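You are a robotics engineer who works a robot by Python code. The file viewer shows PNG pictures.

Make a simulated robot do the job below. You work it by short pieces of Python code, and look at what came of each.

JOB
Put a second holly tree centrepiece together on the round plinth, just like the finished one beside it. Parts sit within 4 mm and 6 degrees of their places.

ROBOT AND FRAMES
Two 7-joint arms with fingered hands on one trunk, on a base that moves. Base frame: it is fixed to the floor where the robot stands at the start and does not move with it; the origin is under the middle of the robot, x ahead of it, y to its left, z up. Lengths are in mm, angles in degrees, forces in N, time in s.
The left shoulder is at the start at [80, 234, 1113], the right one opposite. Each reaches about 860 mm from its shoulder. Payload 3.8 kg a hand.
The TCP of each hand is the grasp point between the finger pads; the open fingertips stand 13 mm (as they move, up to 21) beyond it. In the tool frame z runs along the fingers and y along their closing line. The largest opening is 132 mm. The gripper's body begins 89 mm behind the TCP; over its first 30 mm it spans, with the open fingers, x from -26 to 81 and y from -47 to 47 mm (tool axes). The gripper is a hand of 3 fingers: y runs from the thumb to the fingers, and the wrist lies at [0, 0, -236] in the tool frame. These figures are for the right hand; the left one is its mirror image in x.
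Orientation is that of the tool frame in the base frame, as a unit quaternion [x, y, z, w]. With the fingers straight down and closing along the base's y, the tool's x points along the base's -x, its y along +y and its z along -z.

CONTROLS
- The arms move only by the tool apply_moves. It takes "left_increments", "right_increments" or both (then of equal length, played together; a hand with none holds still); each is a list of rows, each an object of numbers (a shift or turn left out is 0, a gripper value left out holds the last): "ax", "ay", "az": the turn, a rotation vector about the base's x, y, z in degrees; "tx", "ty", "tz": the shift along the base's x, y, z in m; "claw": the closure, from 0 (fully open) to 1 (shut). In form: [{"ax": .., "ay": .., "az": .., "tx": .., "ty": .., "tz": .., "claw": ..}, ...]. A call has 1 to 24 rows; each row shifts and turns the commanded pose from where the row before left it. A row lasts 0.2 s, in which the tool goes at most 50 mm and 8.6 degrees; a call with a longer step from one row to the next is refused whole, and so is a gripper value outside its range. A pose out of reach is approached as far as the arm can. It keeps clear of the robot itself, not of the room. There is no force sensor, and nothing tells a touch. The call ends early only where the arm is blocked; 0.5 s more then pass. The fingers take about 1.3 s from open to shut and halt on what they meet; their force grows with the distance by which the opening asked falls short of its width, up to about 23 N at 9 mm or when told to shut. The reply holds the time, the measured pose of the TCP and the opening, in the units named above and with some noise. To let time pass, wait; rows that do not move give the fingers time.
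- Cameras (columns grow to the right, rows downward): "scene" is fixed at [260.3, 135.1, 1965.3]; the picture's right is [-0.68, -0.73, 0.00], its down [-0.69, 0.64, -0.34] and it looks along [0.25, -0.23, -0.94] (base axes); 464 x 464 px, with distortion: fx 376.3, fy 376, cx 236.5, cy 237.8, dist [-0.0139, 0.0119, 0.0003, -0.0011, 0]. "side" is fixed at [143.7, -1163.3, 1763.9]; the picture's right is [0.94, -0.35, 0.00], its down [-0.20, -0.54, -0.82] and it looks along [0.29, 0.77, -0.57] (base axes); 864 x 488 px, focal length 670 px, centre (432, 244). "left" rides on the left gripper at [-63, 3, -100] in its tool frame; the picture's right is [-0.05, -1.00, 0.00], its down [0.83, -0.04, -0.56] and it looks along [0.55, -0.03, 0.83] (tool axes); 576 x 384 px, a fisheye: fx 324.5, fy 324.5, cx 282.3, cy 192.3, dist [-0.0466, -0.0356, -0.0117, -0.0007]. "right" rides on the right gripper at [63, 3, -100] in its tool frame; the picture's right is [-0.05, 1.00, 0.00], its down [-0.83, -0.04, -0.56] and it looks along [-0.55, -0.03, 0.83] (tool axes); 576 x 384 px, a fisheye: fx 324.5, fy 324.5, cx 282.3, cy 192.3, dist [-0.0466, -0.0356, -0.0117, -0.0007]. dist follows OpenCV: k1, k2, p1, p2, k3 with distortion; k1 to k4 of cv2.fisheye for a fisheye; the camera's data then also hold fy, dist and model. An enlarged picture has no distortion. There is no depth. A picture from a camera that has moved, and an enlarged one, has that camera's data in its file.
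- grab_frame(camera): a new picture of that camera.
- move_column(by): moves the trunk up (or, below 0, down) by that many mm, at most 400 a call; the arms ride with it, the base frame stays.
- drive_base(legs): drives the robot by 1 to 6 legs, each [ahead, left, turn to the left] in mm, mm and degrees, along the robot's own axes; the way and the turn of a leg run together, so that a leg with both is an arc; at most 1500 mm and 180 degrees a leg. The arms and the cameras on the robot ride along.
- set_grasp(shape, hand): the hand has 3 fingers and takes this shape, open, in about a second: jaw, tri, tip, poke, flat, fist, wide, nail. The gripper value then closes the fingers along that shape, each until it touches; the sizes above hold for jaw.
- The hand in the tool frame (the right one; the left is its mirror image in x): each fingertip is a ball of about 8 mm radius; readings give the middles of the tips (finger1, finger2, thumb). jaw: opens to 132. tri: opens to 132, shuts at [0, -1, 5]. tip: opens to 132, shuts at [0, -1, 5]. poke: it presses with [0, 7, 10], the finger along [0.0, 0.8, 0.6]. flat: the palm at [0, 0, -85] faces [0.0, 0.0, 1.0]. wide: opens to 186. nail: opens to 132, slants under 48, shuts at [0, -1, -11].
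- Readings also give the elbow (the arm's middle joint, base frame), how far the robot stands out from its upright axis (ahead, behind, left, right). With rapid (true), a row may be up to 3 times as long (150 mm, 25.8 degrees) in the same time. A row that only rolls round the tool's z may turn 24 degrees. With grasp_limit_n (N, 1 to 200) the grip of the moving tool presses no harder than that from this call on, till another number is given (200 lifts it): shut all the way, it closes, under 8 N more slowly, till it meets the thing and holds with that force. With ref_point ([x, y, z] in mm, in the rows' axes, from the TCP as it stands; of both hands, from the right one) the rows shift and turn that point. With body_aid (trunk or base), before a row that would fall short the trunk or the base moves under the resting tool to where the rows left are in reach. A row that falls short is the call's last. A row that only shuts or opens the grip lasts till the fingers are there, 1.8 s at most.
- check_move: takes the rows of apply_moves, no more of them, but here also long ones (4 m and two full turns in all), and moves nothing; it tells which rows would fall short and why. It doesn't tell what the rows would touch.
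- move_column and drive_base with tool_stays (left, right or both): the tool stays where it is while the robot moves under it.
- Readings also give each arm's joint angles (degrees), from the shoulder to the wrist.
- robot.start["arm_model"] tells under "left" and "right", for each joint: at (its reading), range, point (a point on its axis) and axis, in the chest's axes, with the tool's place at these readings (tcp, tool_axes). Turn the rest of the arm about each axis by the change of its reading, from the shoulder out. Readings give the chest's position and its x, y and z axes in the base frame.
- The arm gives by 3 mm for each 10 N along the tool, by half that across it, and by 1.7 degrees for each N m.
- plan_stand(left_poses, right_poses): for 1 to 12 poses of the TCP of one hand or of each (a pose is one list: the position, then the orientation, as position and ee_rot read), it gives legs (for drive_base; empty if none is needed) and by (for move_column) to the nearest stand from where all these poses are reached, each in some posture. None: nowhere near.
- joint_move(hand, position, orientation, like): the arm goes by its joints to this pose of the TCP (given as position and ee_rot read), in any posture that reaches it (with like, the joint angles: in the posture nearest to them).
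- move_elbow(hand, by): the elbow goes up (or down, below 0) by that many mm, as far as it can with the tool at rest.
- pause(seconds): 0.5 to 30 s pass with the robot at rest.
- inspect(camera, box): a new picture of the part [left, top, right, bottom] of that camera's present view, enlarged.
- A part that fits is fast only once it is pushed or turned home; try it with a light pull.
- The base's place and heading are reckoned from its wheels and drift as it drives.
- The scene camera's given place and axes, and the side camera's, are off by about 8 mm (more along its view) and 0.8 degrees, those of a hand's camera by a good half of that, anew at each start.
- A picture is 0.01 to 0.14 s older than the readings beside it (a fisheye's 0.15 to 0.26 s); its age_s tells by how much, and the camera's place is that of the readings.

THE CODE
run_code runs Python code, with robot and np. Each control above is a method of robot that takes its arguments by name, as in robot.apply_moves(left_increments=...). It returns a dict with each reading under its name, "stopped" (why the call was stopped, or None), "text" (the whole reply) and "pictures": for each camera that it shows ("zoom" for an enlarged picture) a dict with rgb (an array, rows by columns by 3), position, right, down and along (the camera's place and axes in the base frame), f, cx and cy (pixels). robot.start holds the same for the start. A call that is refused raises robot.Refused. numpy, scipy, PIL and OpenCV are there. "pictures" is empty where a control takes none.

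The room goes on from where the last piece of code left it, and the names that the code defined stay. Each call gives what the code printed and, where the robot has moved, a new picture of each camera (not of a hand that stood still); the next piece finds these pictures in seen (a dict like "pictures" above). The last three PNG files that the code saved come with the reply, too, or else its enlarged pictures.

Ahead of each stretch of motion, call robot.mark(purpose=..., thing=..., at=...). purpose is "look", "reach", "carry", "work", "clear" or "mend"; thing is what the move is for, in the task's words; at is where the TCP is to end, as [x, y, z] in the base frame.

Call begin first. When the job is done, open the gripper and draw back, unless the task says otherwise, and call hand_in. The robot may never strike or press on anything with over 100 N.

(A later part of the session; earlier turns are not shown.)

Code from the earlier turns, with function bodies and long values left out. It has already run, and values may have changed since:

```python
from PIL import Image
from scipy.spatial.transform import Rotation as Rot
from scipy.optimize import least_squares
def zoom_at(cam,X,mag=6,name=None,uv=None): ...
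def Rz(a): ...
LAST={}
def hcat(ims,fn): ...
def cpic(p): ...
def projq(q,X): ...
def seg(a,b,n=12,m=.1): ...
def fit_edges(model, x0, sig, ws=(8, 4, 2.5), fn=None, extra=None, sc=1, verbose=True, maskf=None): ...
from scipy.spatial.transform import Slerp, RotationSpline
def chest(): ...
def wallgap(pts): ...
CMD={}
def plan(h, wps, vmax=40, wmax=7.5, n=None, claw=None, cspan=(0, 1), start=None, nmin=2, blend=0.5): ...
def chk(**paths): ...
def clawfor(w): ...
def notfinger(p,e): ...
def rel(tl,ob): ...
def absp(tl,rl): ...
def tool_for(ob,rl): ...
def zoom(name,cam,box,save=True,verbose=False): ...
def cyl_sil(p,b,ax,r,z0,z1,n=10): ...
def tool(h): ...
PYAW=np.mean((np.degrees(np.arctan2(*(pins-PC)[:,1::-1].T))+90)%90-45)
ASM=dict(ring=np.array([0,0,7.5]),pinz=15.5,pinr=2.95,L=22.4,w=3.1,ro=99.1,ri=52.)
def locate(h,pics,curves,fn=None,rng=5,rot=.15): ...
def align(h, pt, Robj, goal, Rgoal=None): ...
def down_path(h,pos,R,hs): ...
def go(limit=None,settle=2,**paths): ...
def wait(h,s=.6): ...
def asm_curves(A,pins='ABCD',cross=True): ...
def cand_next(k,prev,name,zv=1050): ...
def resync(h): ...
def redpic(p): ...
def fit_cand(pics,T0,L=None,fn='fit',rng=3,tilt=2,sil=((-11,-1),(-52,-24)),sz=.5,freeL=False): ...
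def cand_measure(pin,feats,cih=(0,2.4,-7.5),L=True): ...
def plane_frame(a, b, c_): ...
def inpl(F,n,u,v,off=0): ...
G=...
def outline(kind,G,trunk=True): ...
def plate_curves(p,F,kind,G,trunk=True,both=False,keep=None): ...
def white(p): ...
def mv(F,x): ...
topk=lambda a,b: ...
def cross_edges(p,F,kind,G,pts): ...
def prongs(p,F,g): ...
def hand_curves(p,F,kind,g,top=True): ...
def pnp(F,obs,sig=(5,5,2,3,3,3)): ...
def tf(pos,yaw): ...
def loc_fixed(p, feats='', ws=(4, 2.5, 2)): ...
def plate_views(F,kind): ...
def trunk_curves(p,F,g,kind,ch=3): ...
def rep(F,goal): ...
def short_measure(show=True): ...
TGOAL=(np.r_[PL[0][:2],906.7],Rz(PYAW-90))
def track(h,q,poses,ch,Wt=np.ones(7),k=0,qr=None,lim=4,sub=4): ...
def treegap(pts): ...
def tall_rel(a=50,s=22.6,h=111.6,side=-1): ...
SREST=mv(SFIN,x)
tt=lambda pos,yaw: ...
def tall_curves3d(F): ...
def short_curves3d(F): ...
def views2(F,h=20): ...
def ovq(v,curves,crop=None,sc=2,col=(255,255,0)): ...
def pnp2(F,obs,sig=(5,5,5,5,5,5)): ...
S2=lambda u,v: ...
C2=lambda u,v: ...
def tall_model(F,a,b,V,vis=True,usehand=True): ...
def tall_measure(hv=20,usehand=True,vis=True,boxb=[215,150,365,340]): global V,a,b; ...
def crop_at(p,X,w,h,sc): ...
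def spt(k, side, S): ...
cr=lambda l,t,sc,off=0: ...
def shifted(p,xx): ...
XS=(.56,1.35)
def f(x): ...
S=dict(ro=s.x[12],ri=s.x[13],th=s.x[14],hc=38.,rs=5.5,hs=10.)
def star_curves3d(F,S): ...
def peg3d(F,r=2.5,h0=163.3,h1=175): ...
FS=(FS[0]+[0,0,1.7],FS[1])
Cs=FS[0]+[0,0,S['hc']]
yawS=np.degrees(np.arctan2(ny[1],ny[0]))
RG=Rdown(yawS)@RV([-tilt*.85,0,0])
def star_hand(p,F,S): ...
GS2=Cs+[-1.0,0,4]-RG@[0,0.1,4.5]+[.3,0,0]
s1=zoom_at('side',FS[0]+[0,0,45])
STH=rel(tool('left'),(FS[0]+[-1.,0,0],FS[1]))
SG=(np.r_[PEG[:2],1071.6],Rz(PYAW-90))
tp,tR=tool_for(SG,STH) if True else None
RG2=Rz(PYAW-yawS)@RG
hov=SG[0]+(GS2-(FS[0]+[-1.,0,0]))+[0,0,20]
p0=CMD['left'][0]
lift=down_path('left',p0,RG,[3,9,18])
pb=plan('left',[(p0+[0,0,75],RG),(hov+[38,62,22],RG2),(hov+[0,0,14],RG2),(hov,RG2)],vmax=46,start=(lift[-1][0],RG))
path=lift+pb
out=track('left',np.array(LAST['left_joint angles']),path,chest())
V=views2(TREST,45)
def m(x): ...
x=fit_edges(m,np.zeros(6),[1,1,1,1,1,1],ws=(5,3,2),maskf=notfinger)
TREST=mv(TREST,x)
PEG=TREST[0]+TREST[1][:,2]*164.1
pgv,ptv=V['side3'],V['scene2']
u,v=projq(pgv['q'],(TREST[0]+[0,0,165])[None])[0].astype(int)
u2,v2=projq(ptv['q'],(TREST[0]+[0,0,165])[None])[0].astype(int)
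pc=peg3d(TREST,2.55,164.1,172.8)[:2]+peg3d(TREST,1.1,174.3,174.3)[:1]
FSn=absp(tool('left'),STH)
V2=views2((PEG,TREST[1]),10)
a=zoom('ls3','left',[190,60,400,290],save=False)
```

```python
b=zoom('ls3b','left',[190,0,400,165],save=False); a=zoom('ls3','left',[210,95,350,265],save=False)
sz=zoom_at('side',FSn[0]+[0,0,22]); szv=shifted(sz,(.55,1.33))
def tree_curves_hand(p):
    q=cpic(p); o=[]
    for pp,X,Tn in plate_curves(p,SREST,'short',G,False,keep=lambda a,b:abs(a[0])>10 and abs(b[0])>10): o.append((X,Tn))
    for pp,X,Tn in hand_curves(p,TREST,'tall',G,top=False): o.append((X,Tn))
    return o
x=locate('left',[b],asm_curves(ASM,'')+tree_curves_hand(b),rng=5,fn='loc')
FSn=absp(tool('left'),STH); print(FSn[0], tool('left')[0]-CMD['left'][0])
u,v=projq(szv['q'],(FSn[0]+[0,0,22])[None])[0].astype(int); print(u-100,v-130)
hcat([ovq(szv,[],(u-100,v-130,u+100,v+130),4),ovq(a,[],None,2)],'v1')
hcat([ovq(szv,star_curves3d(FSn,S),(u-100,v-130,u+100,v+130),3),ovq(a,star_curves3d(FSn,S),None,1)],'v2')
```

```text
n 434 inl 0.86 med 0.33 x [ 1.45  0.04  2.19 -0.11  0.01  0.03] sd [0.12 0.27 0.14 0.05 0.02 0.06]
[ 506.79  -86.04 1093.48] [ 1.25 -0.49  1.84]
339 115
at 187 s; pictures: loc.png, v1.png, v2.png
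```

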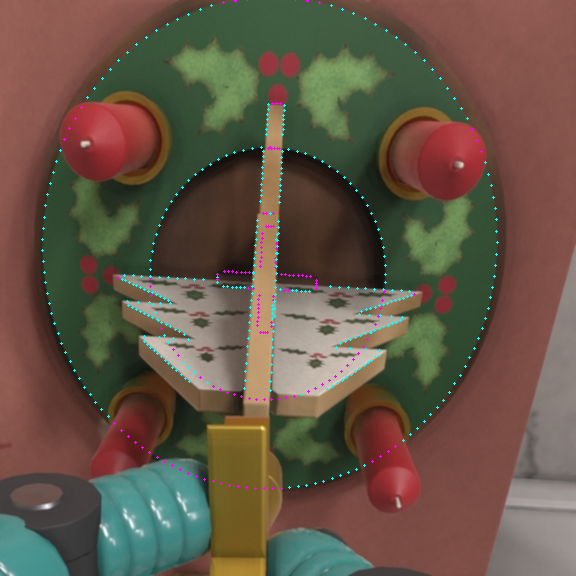

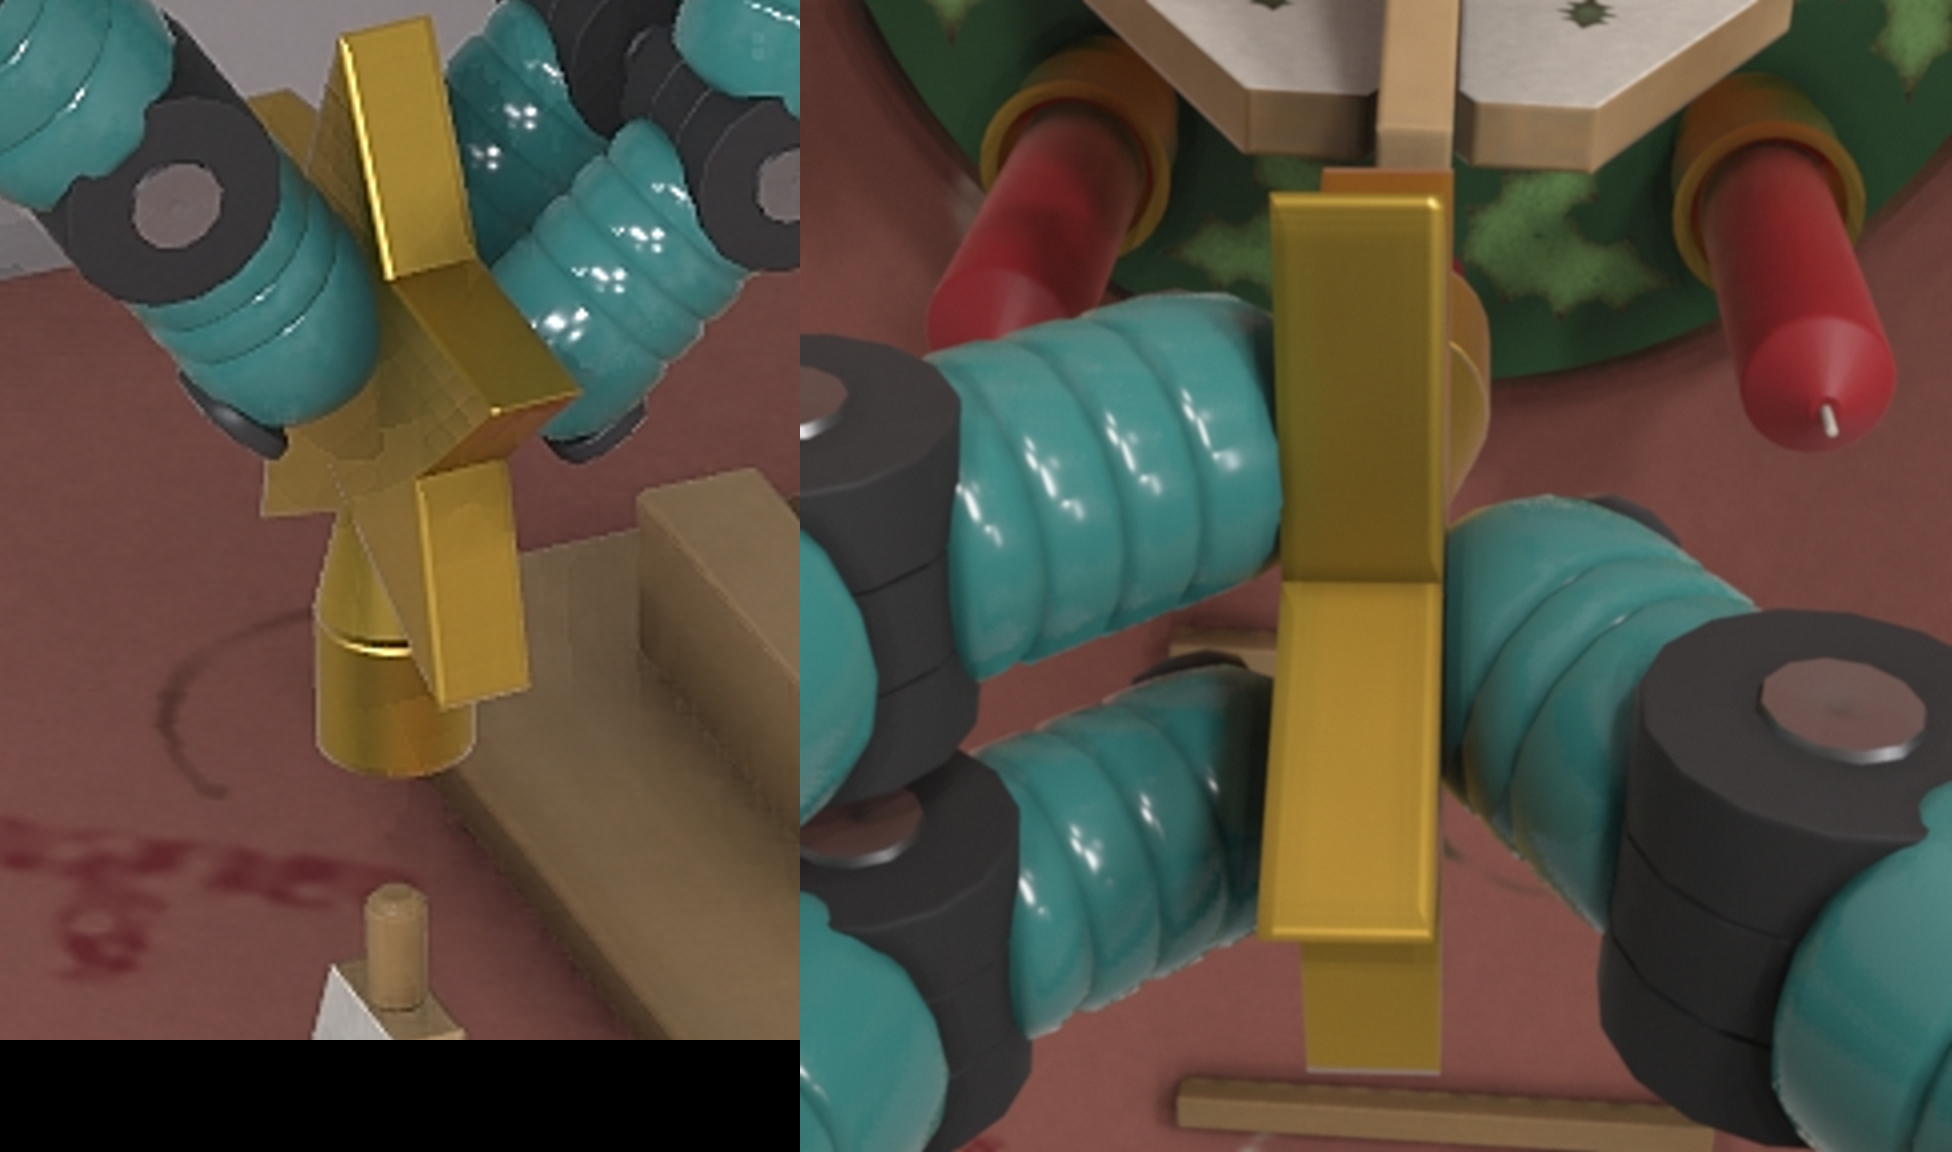

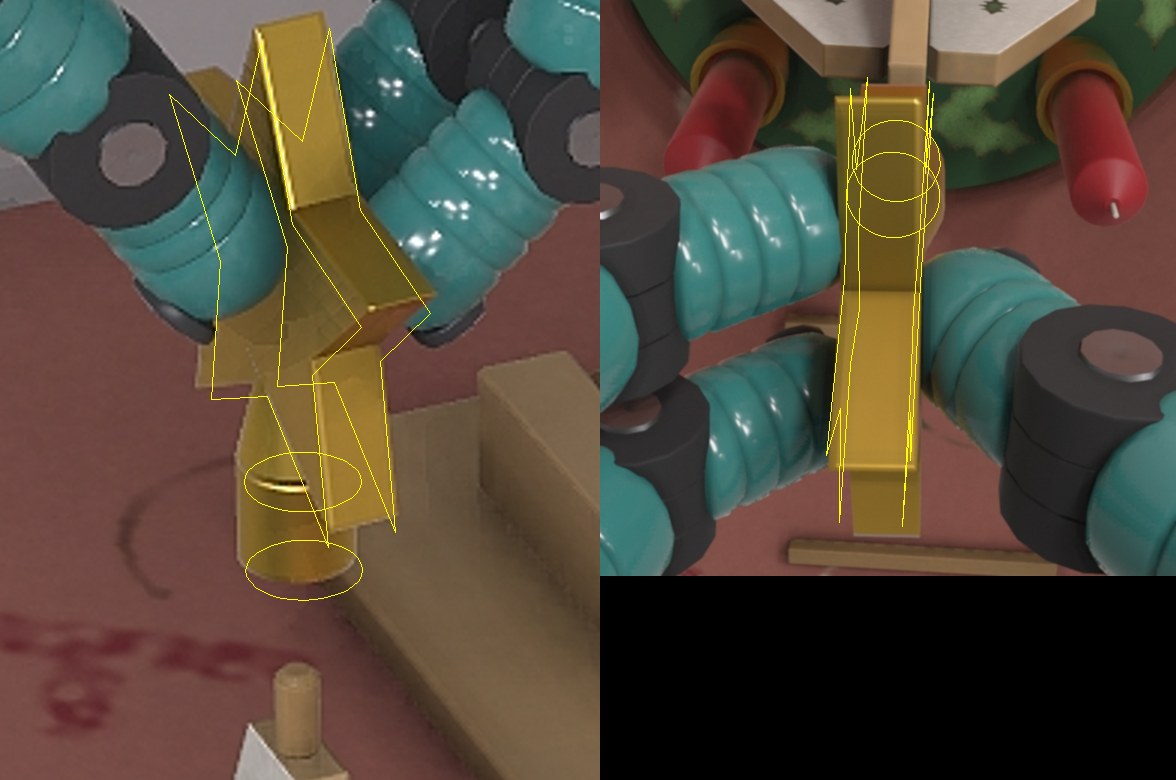

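```python
A1=cr(339,115,4); H1=cr(0,0,2,800)
o=[(szv,0,-1,A1(341,38)),(szv,0,1,A1(431,15)),(szv,2,-1,A1(495,415)),(szv,2,1,A1(582,394)),(szv,4,-1,A1(440,708)),(szv,4,1,A1(528,688)),(szv,6,-1,A1(261,517)),(szv,1,-1,A1(390,281)),(szv,1,1,A1(473,260)),(szv,3,-1,A1(415,483)),(szv,3,1,A1(507,460)),
(a,2,1,H1(1269,194)),(a,2,-1,H1(1443,194)),(a,4,1,H1(1321,170)),(a,4,-1,H1(1453,170)),(a,1,1,H1(1283,583)),(a,1,-1,H1(1441,583)),(a,0,1,H1(1257,939)),(a,0,-1,H1(1438,941)),(a,8,1,H1(1308,1072)),(a,8,-1,H1(1441,1072))]
def starfit(F0,o):
    qs=[v['q'] if 'q' in v else cpic(v) for v,*_ in o]; w=np.array([1 if 'q' in v else .35 for v,*_ in o])[:,None]
    def f(x):
        F_=mv(F0,x); S_=dict(S,ro=S['ro']+x[6],ri=S['ri']+x[7],th=S['th']+x[8])
        return np.r_[np.ravel(w*np.array([projq(q,(F_[0]+F_[1]@spt(k,sd,S_))[None])[0]-uv for q,(v,k,sd,uv) in zip(qs,o)])),x[6:]/.3]
    s=least_squares(lambda x:f(x),np.zeros(9)); print(s.x.round(2),'res',np.abs(s.fun).max().round(2),s.fun.std().round(2),'sd',np.sqrt(np.diag(np.linalg.inv(s.jac.T@s.jac))).round(2)*s.fun.std()); return mv(F0,s.x)
Fs=starfit(FSn,o)
def srep(F): print('socket - peg base',F[0]-PEG,'rot vs tall half',np.degrees(Rot.from_matrix(F[1]@TREST[1].T).as_rotvec()))
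srep(Fs)
hcat([ovq(szv,star_curves3d(Fs,S)+peg3d(TREST,2.55,164.1,172.8)[:2],(339,115,539,375),3),ovq(a,star_curves3d(Fs,S)+peg3d(TREST,2.55,164.1,172.8),None,1)],'v2')
```

```text
[-0.65  0.2   1.82  0.26  0.11  3.4  -0.02 -0.06  0.17] res 1.52 0.38 sd [0.08 0.1  0.06 0.1  0.09 0.1  0.04 0.07 0.05]
socket - peg base [ 0.04 -0.17 24.35] rot vs tall half [0.27 0.08 2.82]
at 187 s; pictures: v2.png
```

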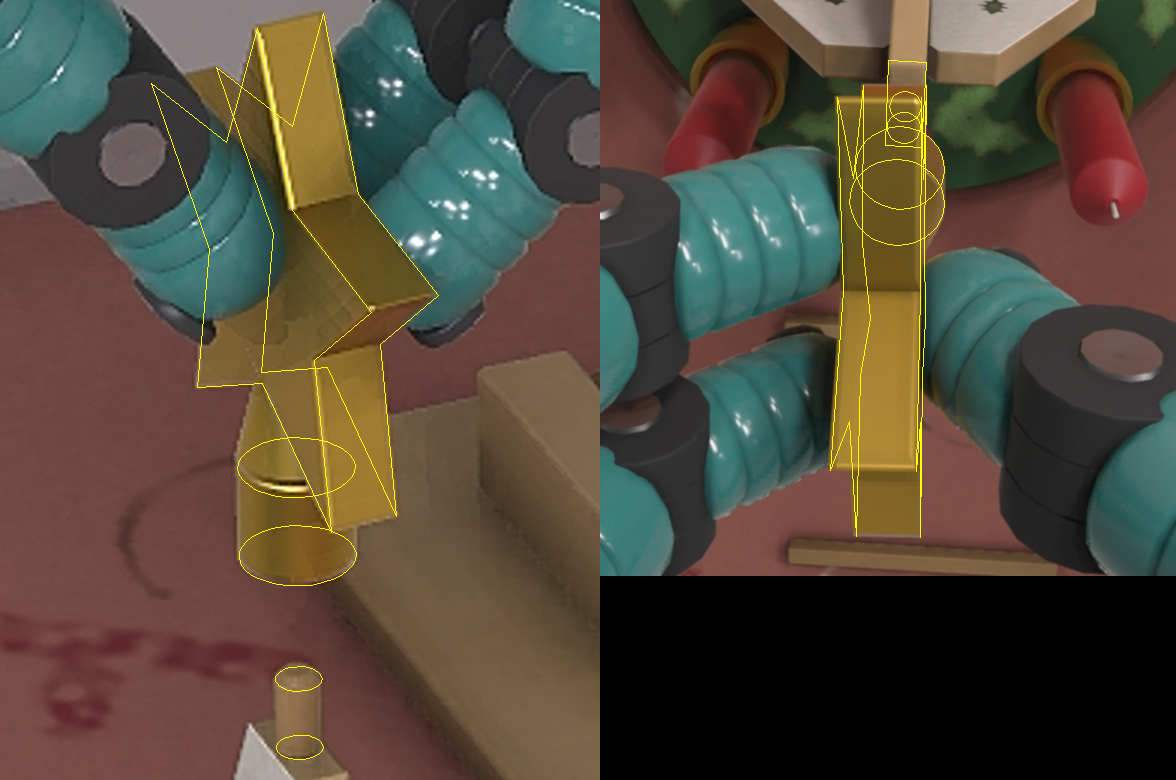

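```python
STH=rel(tool('left'),Fs); RSG=Rz(PYAW-90+.3)
pos,R=align('left',Fs[0],Fs[1],PEG+[-.1,0,0],RSG); print(pos)
Rm=Slerp([0,1],Rot.from_matrix([CMD['left'][1],R]))(.6).as_matrix()
r=go(left=[(pos+[0,0,20],Rm,None)]+down_path('left',pos,R,[15,12.5]),settle=3)
def star_measure(show=True):
    global a,b,szv
    b=zoom('ls3b','left',[190,0,400,175],save=False); a=zoom('ls3','left',[210,95,350,265],save=False)
    locate('left',[b],asm_curves(ASM,'')+tree_curves_hand(b),rng=4)
    F0=absp(tool('left'),STH); print('pred',end=' '); srep(F0)
    szv=shifted(zoom_at('side',PEG+[0,0,35]),(.55,1.33))
    def m(x):
        F=mv(F0,x); f=lambda k,sd:F[0]+F[1]@spt(k,sd,S); o=star_hand(a,F,dict(S,th=S['th']+.15))
        for k0,k1,sds in[(0,1,(1,-1)),(1,2,(1,)),(3,4,(1,-1)),(4,5,(-1,)),(5,6,(-1,))]:
            o+=[(szv,*seg(f(k0,sd),f(k1,sd),10,.15)) for sd in sds]
        o+=[(szv,*seg(f(k,-1),f(k,1),6,.2)) for k in(0,4)]
        return o+cyl_sil(szv,F[0],F[1][:,2],S['rs'],1.5,8,8)
    x=fit_edges(m,np.zeros(6),[1,1,1,1,1,1],ws=(6,4,2.5),maskf=notfinger); F=mv(F0,x); srep(F)
    u,v=projq(szv['q'],(PEG+[0,0,30])[None])[0].astype(int); bx=(u-90,v-130,u+90,v+130)
    hcat([ovq(szv,[],bx,3),ovq(szv,star_curves3d(F,S)+peg3d(TREST,2.55,164.1,172.8)[:2],bx,3),ovq(a,star_curves3d(F,S)+peg3d(TREST,2.55,164.1,172.8),None,1)],'v2')
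    return F
Fs=star_measure()
```

```text
[ 505.1   -85.6  1112.04]
left cmd [ 505.1   -85.6  1124.54] state-cmd [ 0.07 -0.06 -0.13] read-cmd [ 0.   -1.3   1.06] rot [-0.03  0.29  0.04] grip 5.4 
   q [144.4, 68.6, -81.6, 106.9, -56.1, 98.4, -112.5] elbow [364.5, 176.8, 1296.2] tips [[-11.7, 10.3, 4.4], [12.3, 9.0, 5.3], [0.1, -8.8, 2.5]]
t 188.1 stopped None chest [135.0, -241.1, 1101.4] []
n 411 inl 0.83 med 0.34 x [ 1.14  0.15  1.17 -0.07  0.03  0.12] sd [0.13 0.21 0.13 0.04 0.03 0.07]
pred socket - peg base [-0.45  0.49 11.63] rot vs tall half [0.2  0.16 0.04]
n 134 inl 0.8 med 0.53 x [ 0.04  0.51 -0.7   0.2   0.08 -0.33] sd [0.16 0.26 0.14 0.23 0.2  0.08]
socket - peg base [-0.41  1.   10.94] rot vs tall half [ 0.4   0.23 -0.29]
at 188 s; pictures: scene, left, side, v2.png
```

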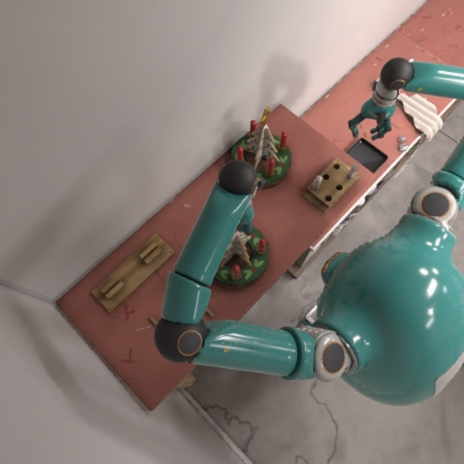

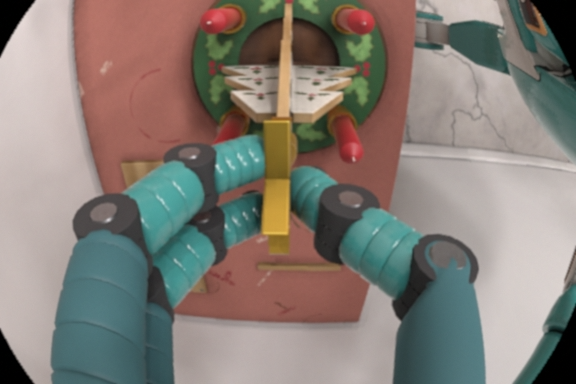

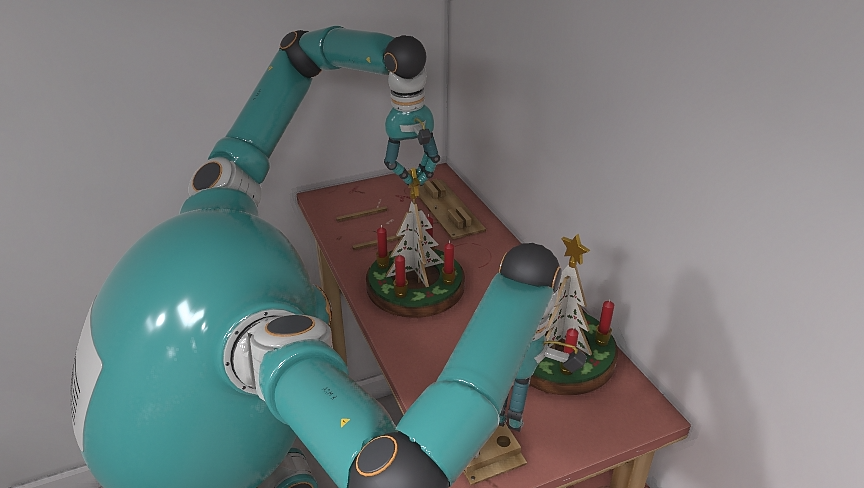

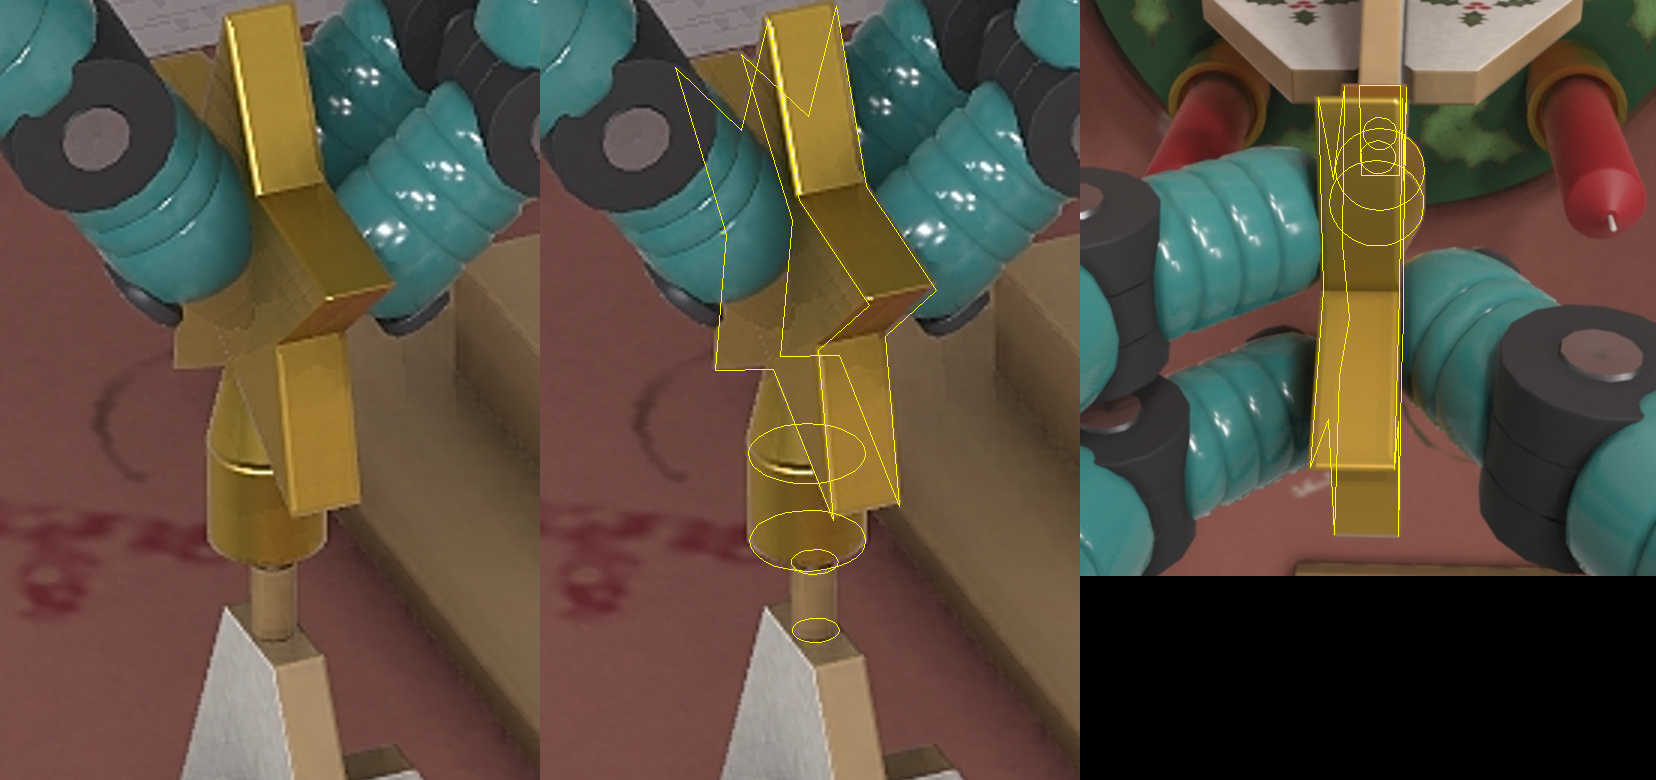

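```python
pt=PEG+[-.43,.72,11.3]
pos=CMD['left'][0]+(PEG-pt); R=CMD['left'][1]
robot.mark(purpose='work',thing='star: push it onto the peg',at=list(map(float,pos)))
r=go(left=down_path('left',pos,R,[10.8,9,7,4.5,2,0,-1.5]),settle=3)
Fs=star_measure()
```

```text
left cmd [ 505.53  -86.32 1111.74] state-cmd [-0.19 -0.34  0.01] read-cmd [ 0.57 -0.28  1.16] rot [-0.03  0.29  0.04] grip 5.4 
   q [143.2, 68.8, -81.7, 108.5, -57.2, 97.0, -111.9] elbow [369.3, 176.8, 1290.6] tips [[-11.7, 10.1, 3.7], [12.3, 8.9, 4.6], [0.1, -9.0, 2.9]]
t 190.2 stopped None chest [134.8, -241.1, 1101.4] []
n 419 inl 0.81 med 0.37 x [ 1.49  0.46  1.63 -0.06 -0.07  0.14] sd [0.16 0.21 0.13 0.04 0.03 0.07]
pred socket - peg base [ 0.31 -0.24 -0.57] rot vs tall half [0.13 0.05 0.06]
n 134 inl 0.82 med 0.45 x [ 0.02  0.33 -0.51  0.02  0.02 -0.58] sd [0.12 0.19 0.14 0.15 0.16 0.09]
socket - peg base [ 0.33  0.09 -1.08] rot vs tall half [ 0.15  0.07 -0.53]
at 190 s; pictures: scene, left, side, v2.png
```

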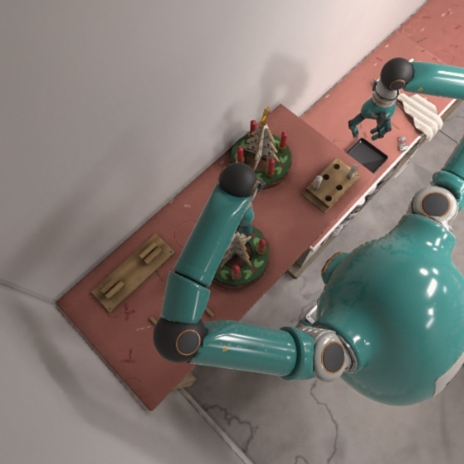

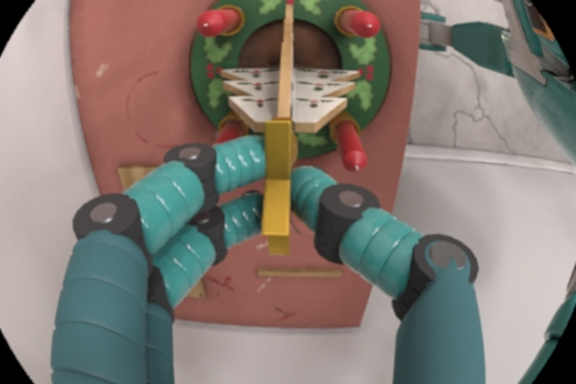

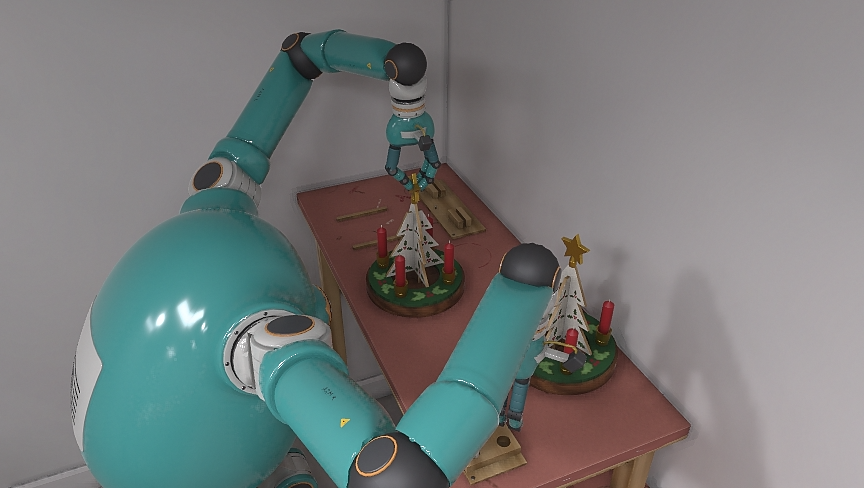

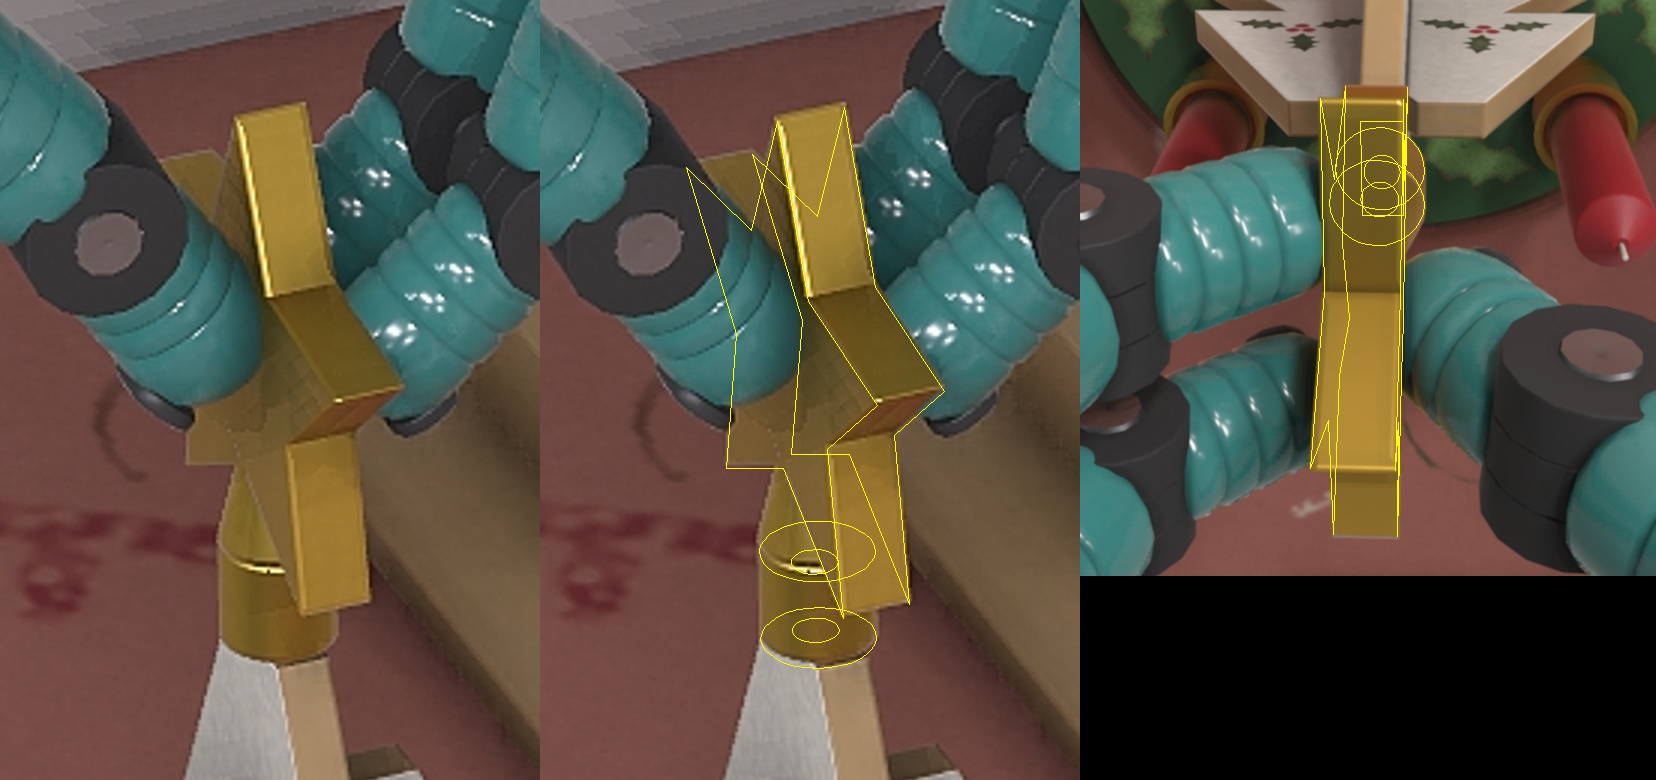

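```python
r=go(left=down_path('left',pos,R,[-2.8]),settle=1)
p0=CMD['left'][0]
end=p0+[25,150,95]
robot.mark(purpose='clear',thing='star',at=list(map(float,end)))
r=go(left=[(p0,R,clawfor(26))],settle=0)
path=plan('left',[(p0+[0,0,85],R),(end,R)],vmax=40,claw=clawfor(50),cspan=(.3,.8))
out=track('left',np.array(LAST['left_joint angles']),path,chest())
for (p_,R_,c_),(q,pts,e) in zip(path,out): print(p_.round(0),q.round(0),'wall %.0f'%wallgap(pts))
rr=chk(left=path)
if 'every row is in reach' in rr['text'] and min(wallgap(o_[1]) for o_ in out)>40:
    r=go(left=path,settle=3)
```

```text
left cmd [ 505.53  -86.32 1110.44] state-cmd [-0.19 -0.34 -0.19] read-cmd [ 0.47 -0.38  2.36] rot [-0.03  0.13  0.04] grip 5.4 
   q [143.1, 68.8, -81.6, 108.5, -57.2, 96.9, -111.9] elbow [369.3, 176.8, 1290.6] tips [[-11.7, 10.1, 4.2], [12.3, 8.8, 5.1], [0.1, -9.0, 3.3]]
t 190.7 stopped None chest [134.7, -241.2, 1101.5] []
left cmd [ 505.53  -86.32 1110.44] state-cmd [-0.19 -0.01  0.06] read-cmd [ 0.87 -0.68  0.86] rot [0.21 0.21 0.05] grip 27.3 
   q [143.0, 68.8, -81.7, 108.7, -57.3, 96.8, -111.8] elbow [371.0, 179.5, 1290.3] tips [[-12.0, 21.1, 4.9], [12.0, 20.9, 4.9], [-0.4, -22.0, 4.0]]
t 191.9 stopped None chest [135.0, -241.1, 1101.4] []
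[ 506.  -86. 1122.] [ 144.   69.  -81.  107.  -57.   98. -112.] wall 158
[ 506.  -86. 1149.] [ 146.   68.  -80.  103.  -55.  101. -113.] wall 164
[ 507.  -77. 1184.] [ 149.   67.  -80.   98.  -53.  106. -116.] wall 168
[ 512.  -46. 1198.] [ 149.   70.  -79.   95.  -54.  110. -121.] wall 154
[ 518.  -10. 1201.] [ 150.   74.  -82.   94.  -55.  111. -126.] wall 137
[ 524.   25. 1203.] [ 153.   78.  -89.   92.  -56.  111. -133.] wall 123
[ 529.   52. 1205.] [ 156.   80.  -94.   90.  -56.  111. -138.] wall 116
[ 531.   64. 1205.] [ 158.   80.  -96.   89.  -57.  111. -141.] wall 113
[8] every row is in reach
left cmd [ 530.53   63.68 1205.44] state-cmd [-0.36 -0.01  0.14] read-cmd [-1.63  0.42 -2.04] rot [0.13 0.29 0.05] grip 50.5 
   q [147.5, 80.5, -82.1, 88.7, -60.1, 115.7, -137.9] elbow [316.9, 220.7, 1289.8] tips [[-11.9, 33.3, 4.5], [12.1, 33.1, 4.5], [-0.5, -33.9, 4.6]]
t 194.2 stopped None chest [135.1, -241.1, 1101.2] []
at 194 s; pictures: scene, left, side
```

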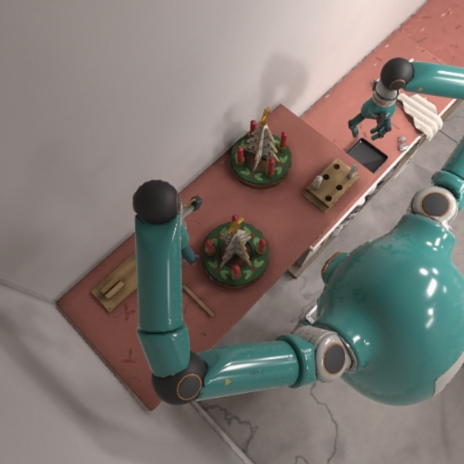

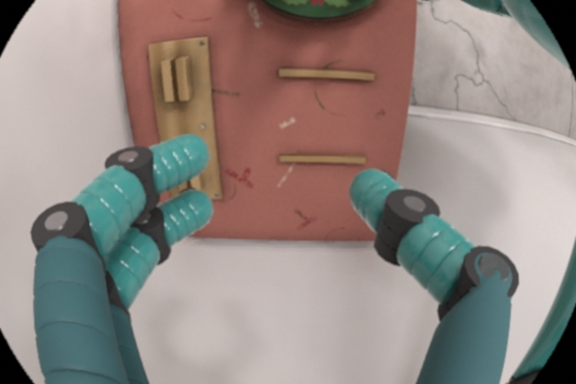

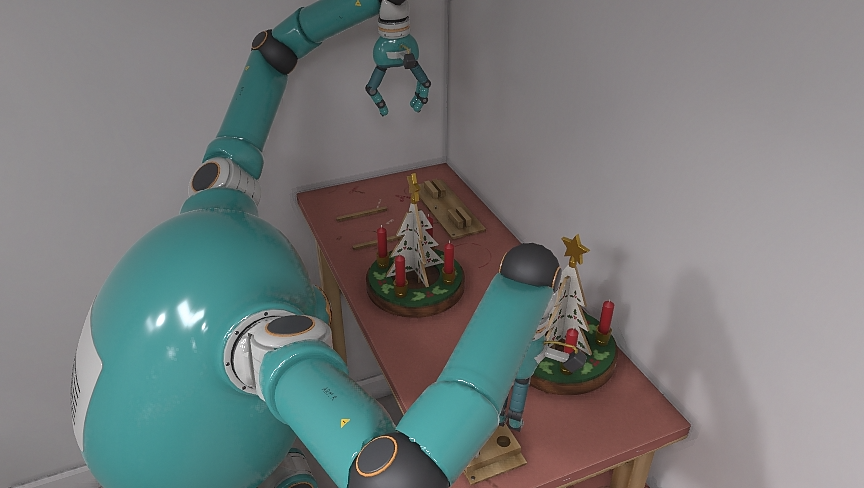

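```python
sA=zoom('fa','side',[300,165,530,322],save=False); tA=zoom('fb','scene',[195,208,277,290],save=False); tB=zoom('fc','scene',[218,102,306,190],save=False)
sB=zoom('fd','side',[430,225,730,400],save=False)
hcat([Image.fromarray(sA['rgb']),Image.fromarray(sB['rgb'])],'v1')
hcat([ovq(tA,[],None,2),ovq(tB,[],None,2)],'v2')
szv=shifted(zoom_at('side',PEG+[0,0,35]),(.55,1.33)); tzv=shifted(zoom_at('scene',PEG+[0,0,35]),(.12,.02))
Fq=(PEG+[0,0,-.4],Rz(PYAW-90))
u,v=projq(szv['q'],(PEG+[0,0,30])[None])[0].astype(int); u2,v2=projq(tzv['q'],(PEG+[0,0,30])[None])[0].astype(int); print(u-90,v-130,u2-90,v2-97)
hcat([ovq(szv,star_curves3d(Fq,S),(u-90,v-130,u+90,v+130),3),ovq(tzv,star_curves3d(Fq,S),(u2-90,v2-97,u2+90,v2+98),4)],'v3')
```

```text
347 136 145 115
at 194 s; pictures: v1.png, v2.png, v3.png
```

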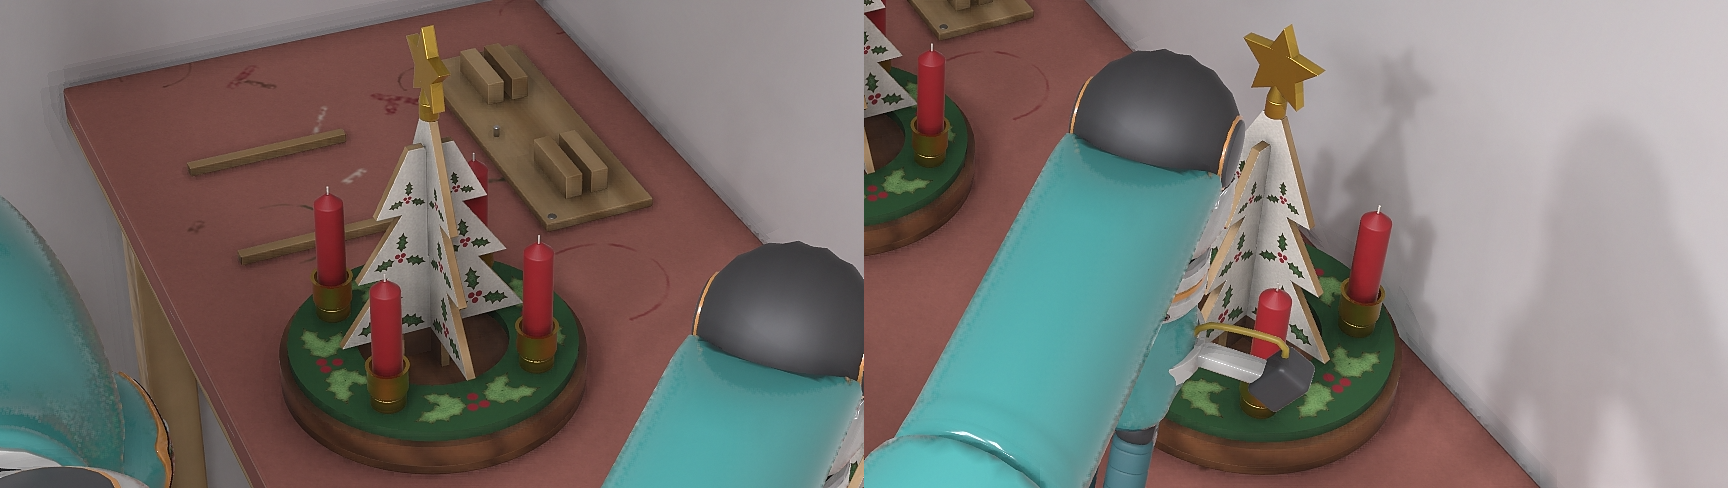

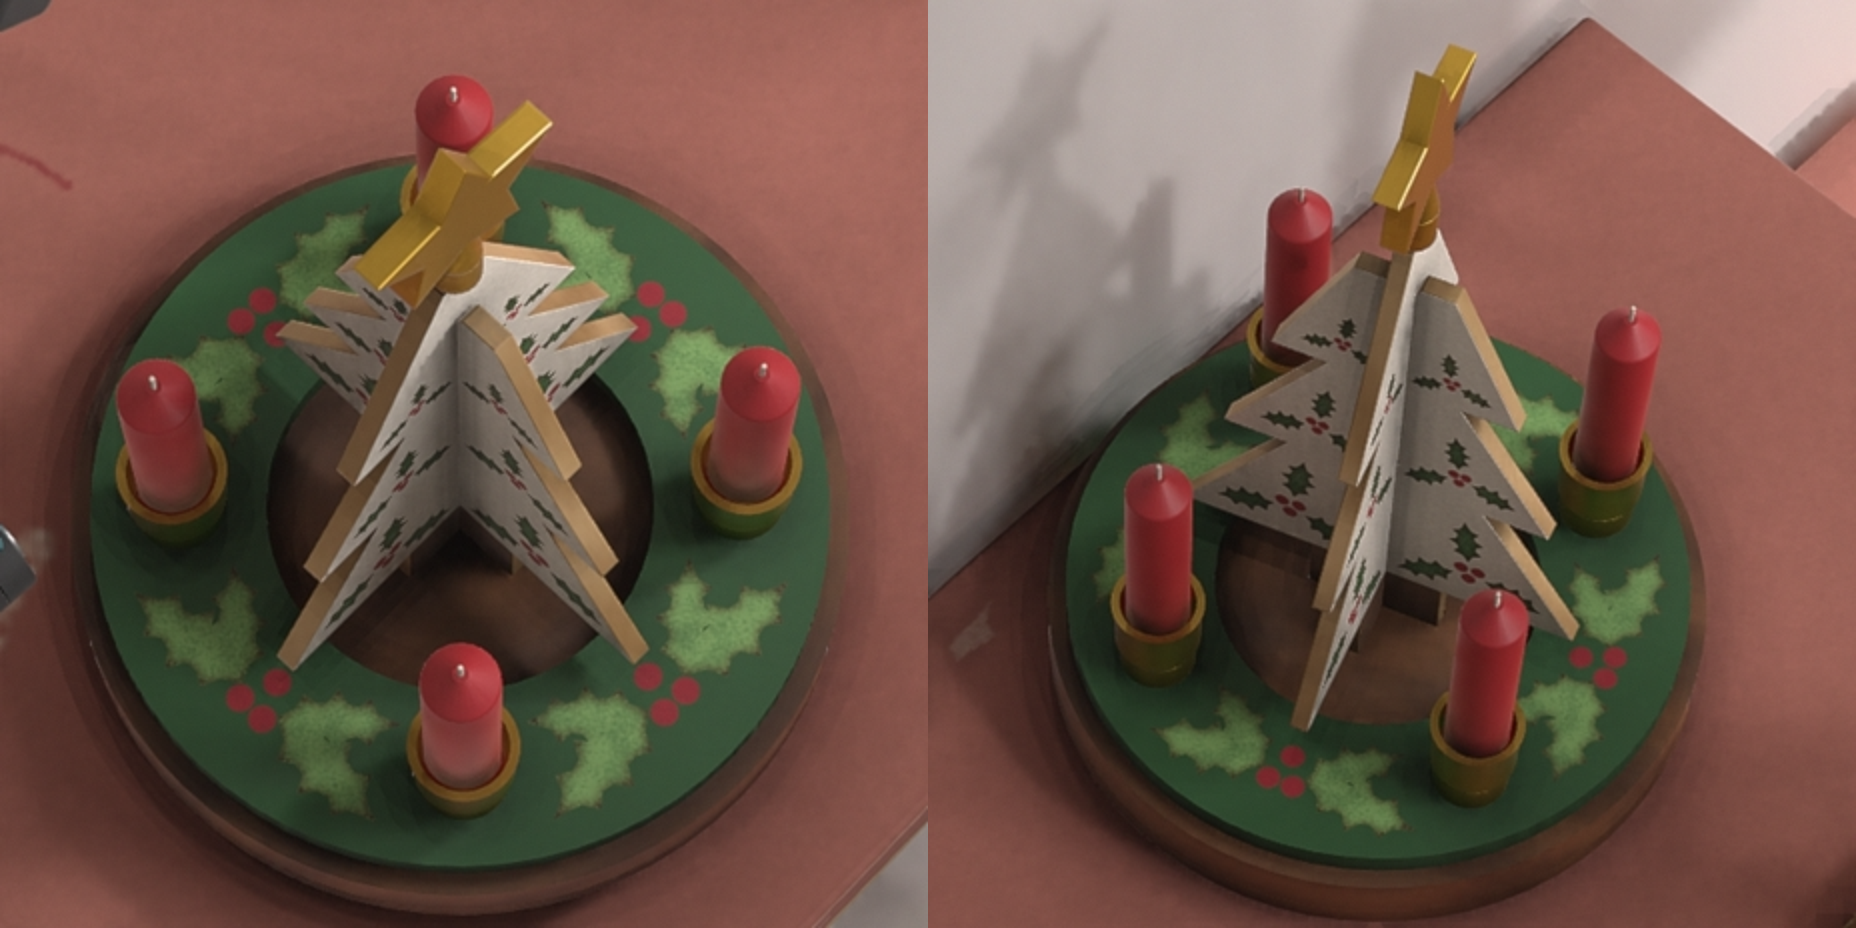

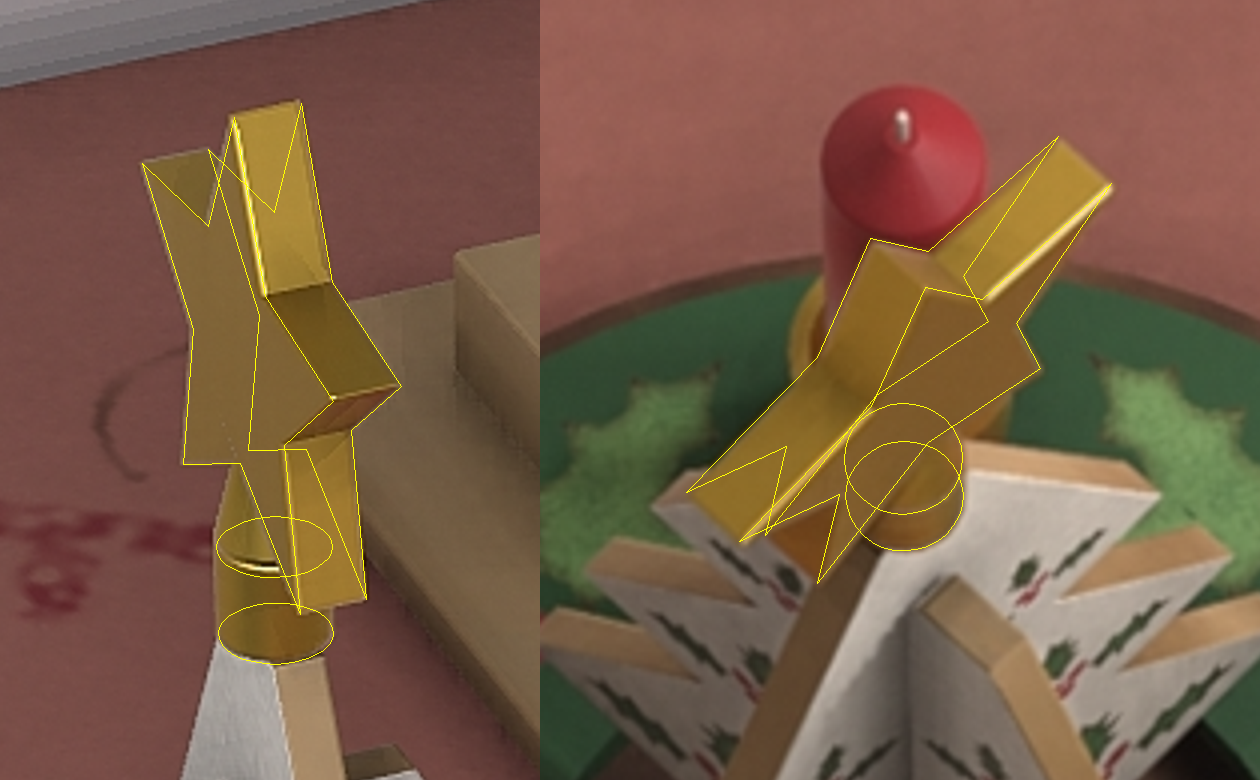

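Request:
hand_in()

```text
Handed in.
```

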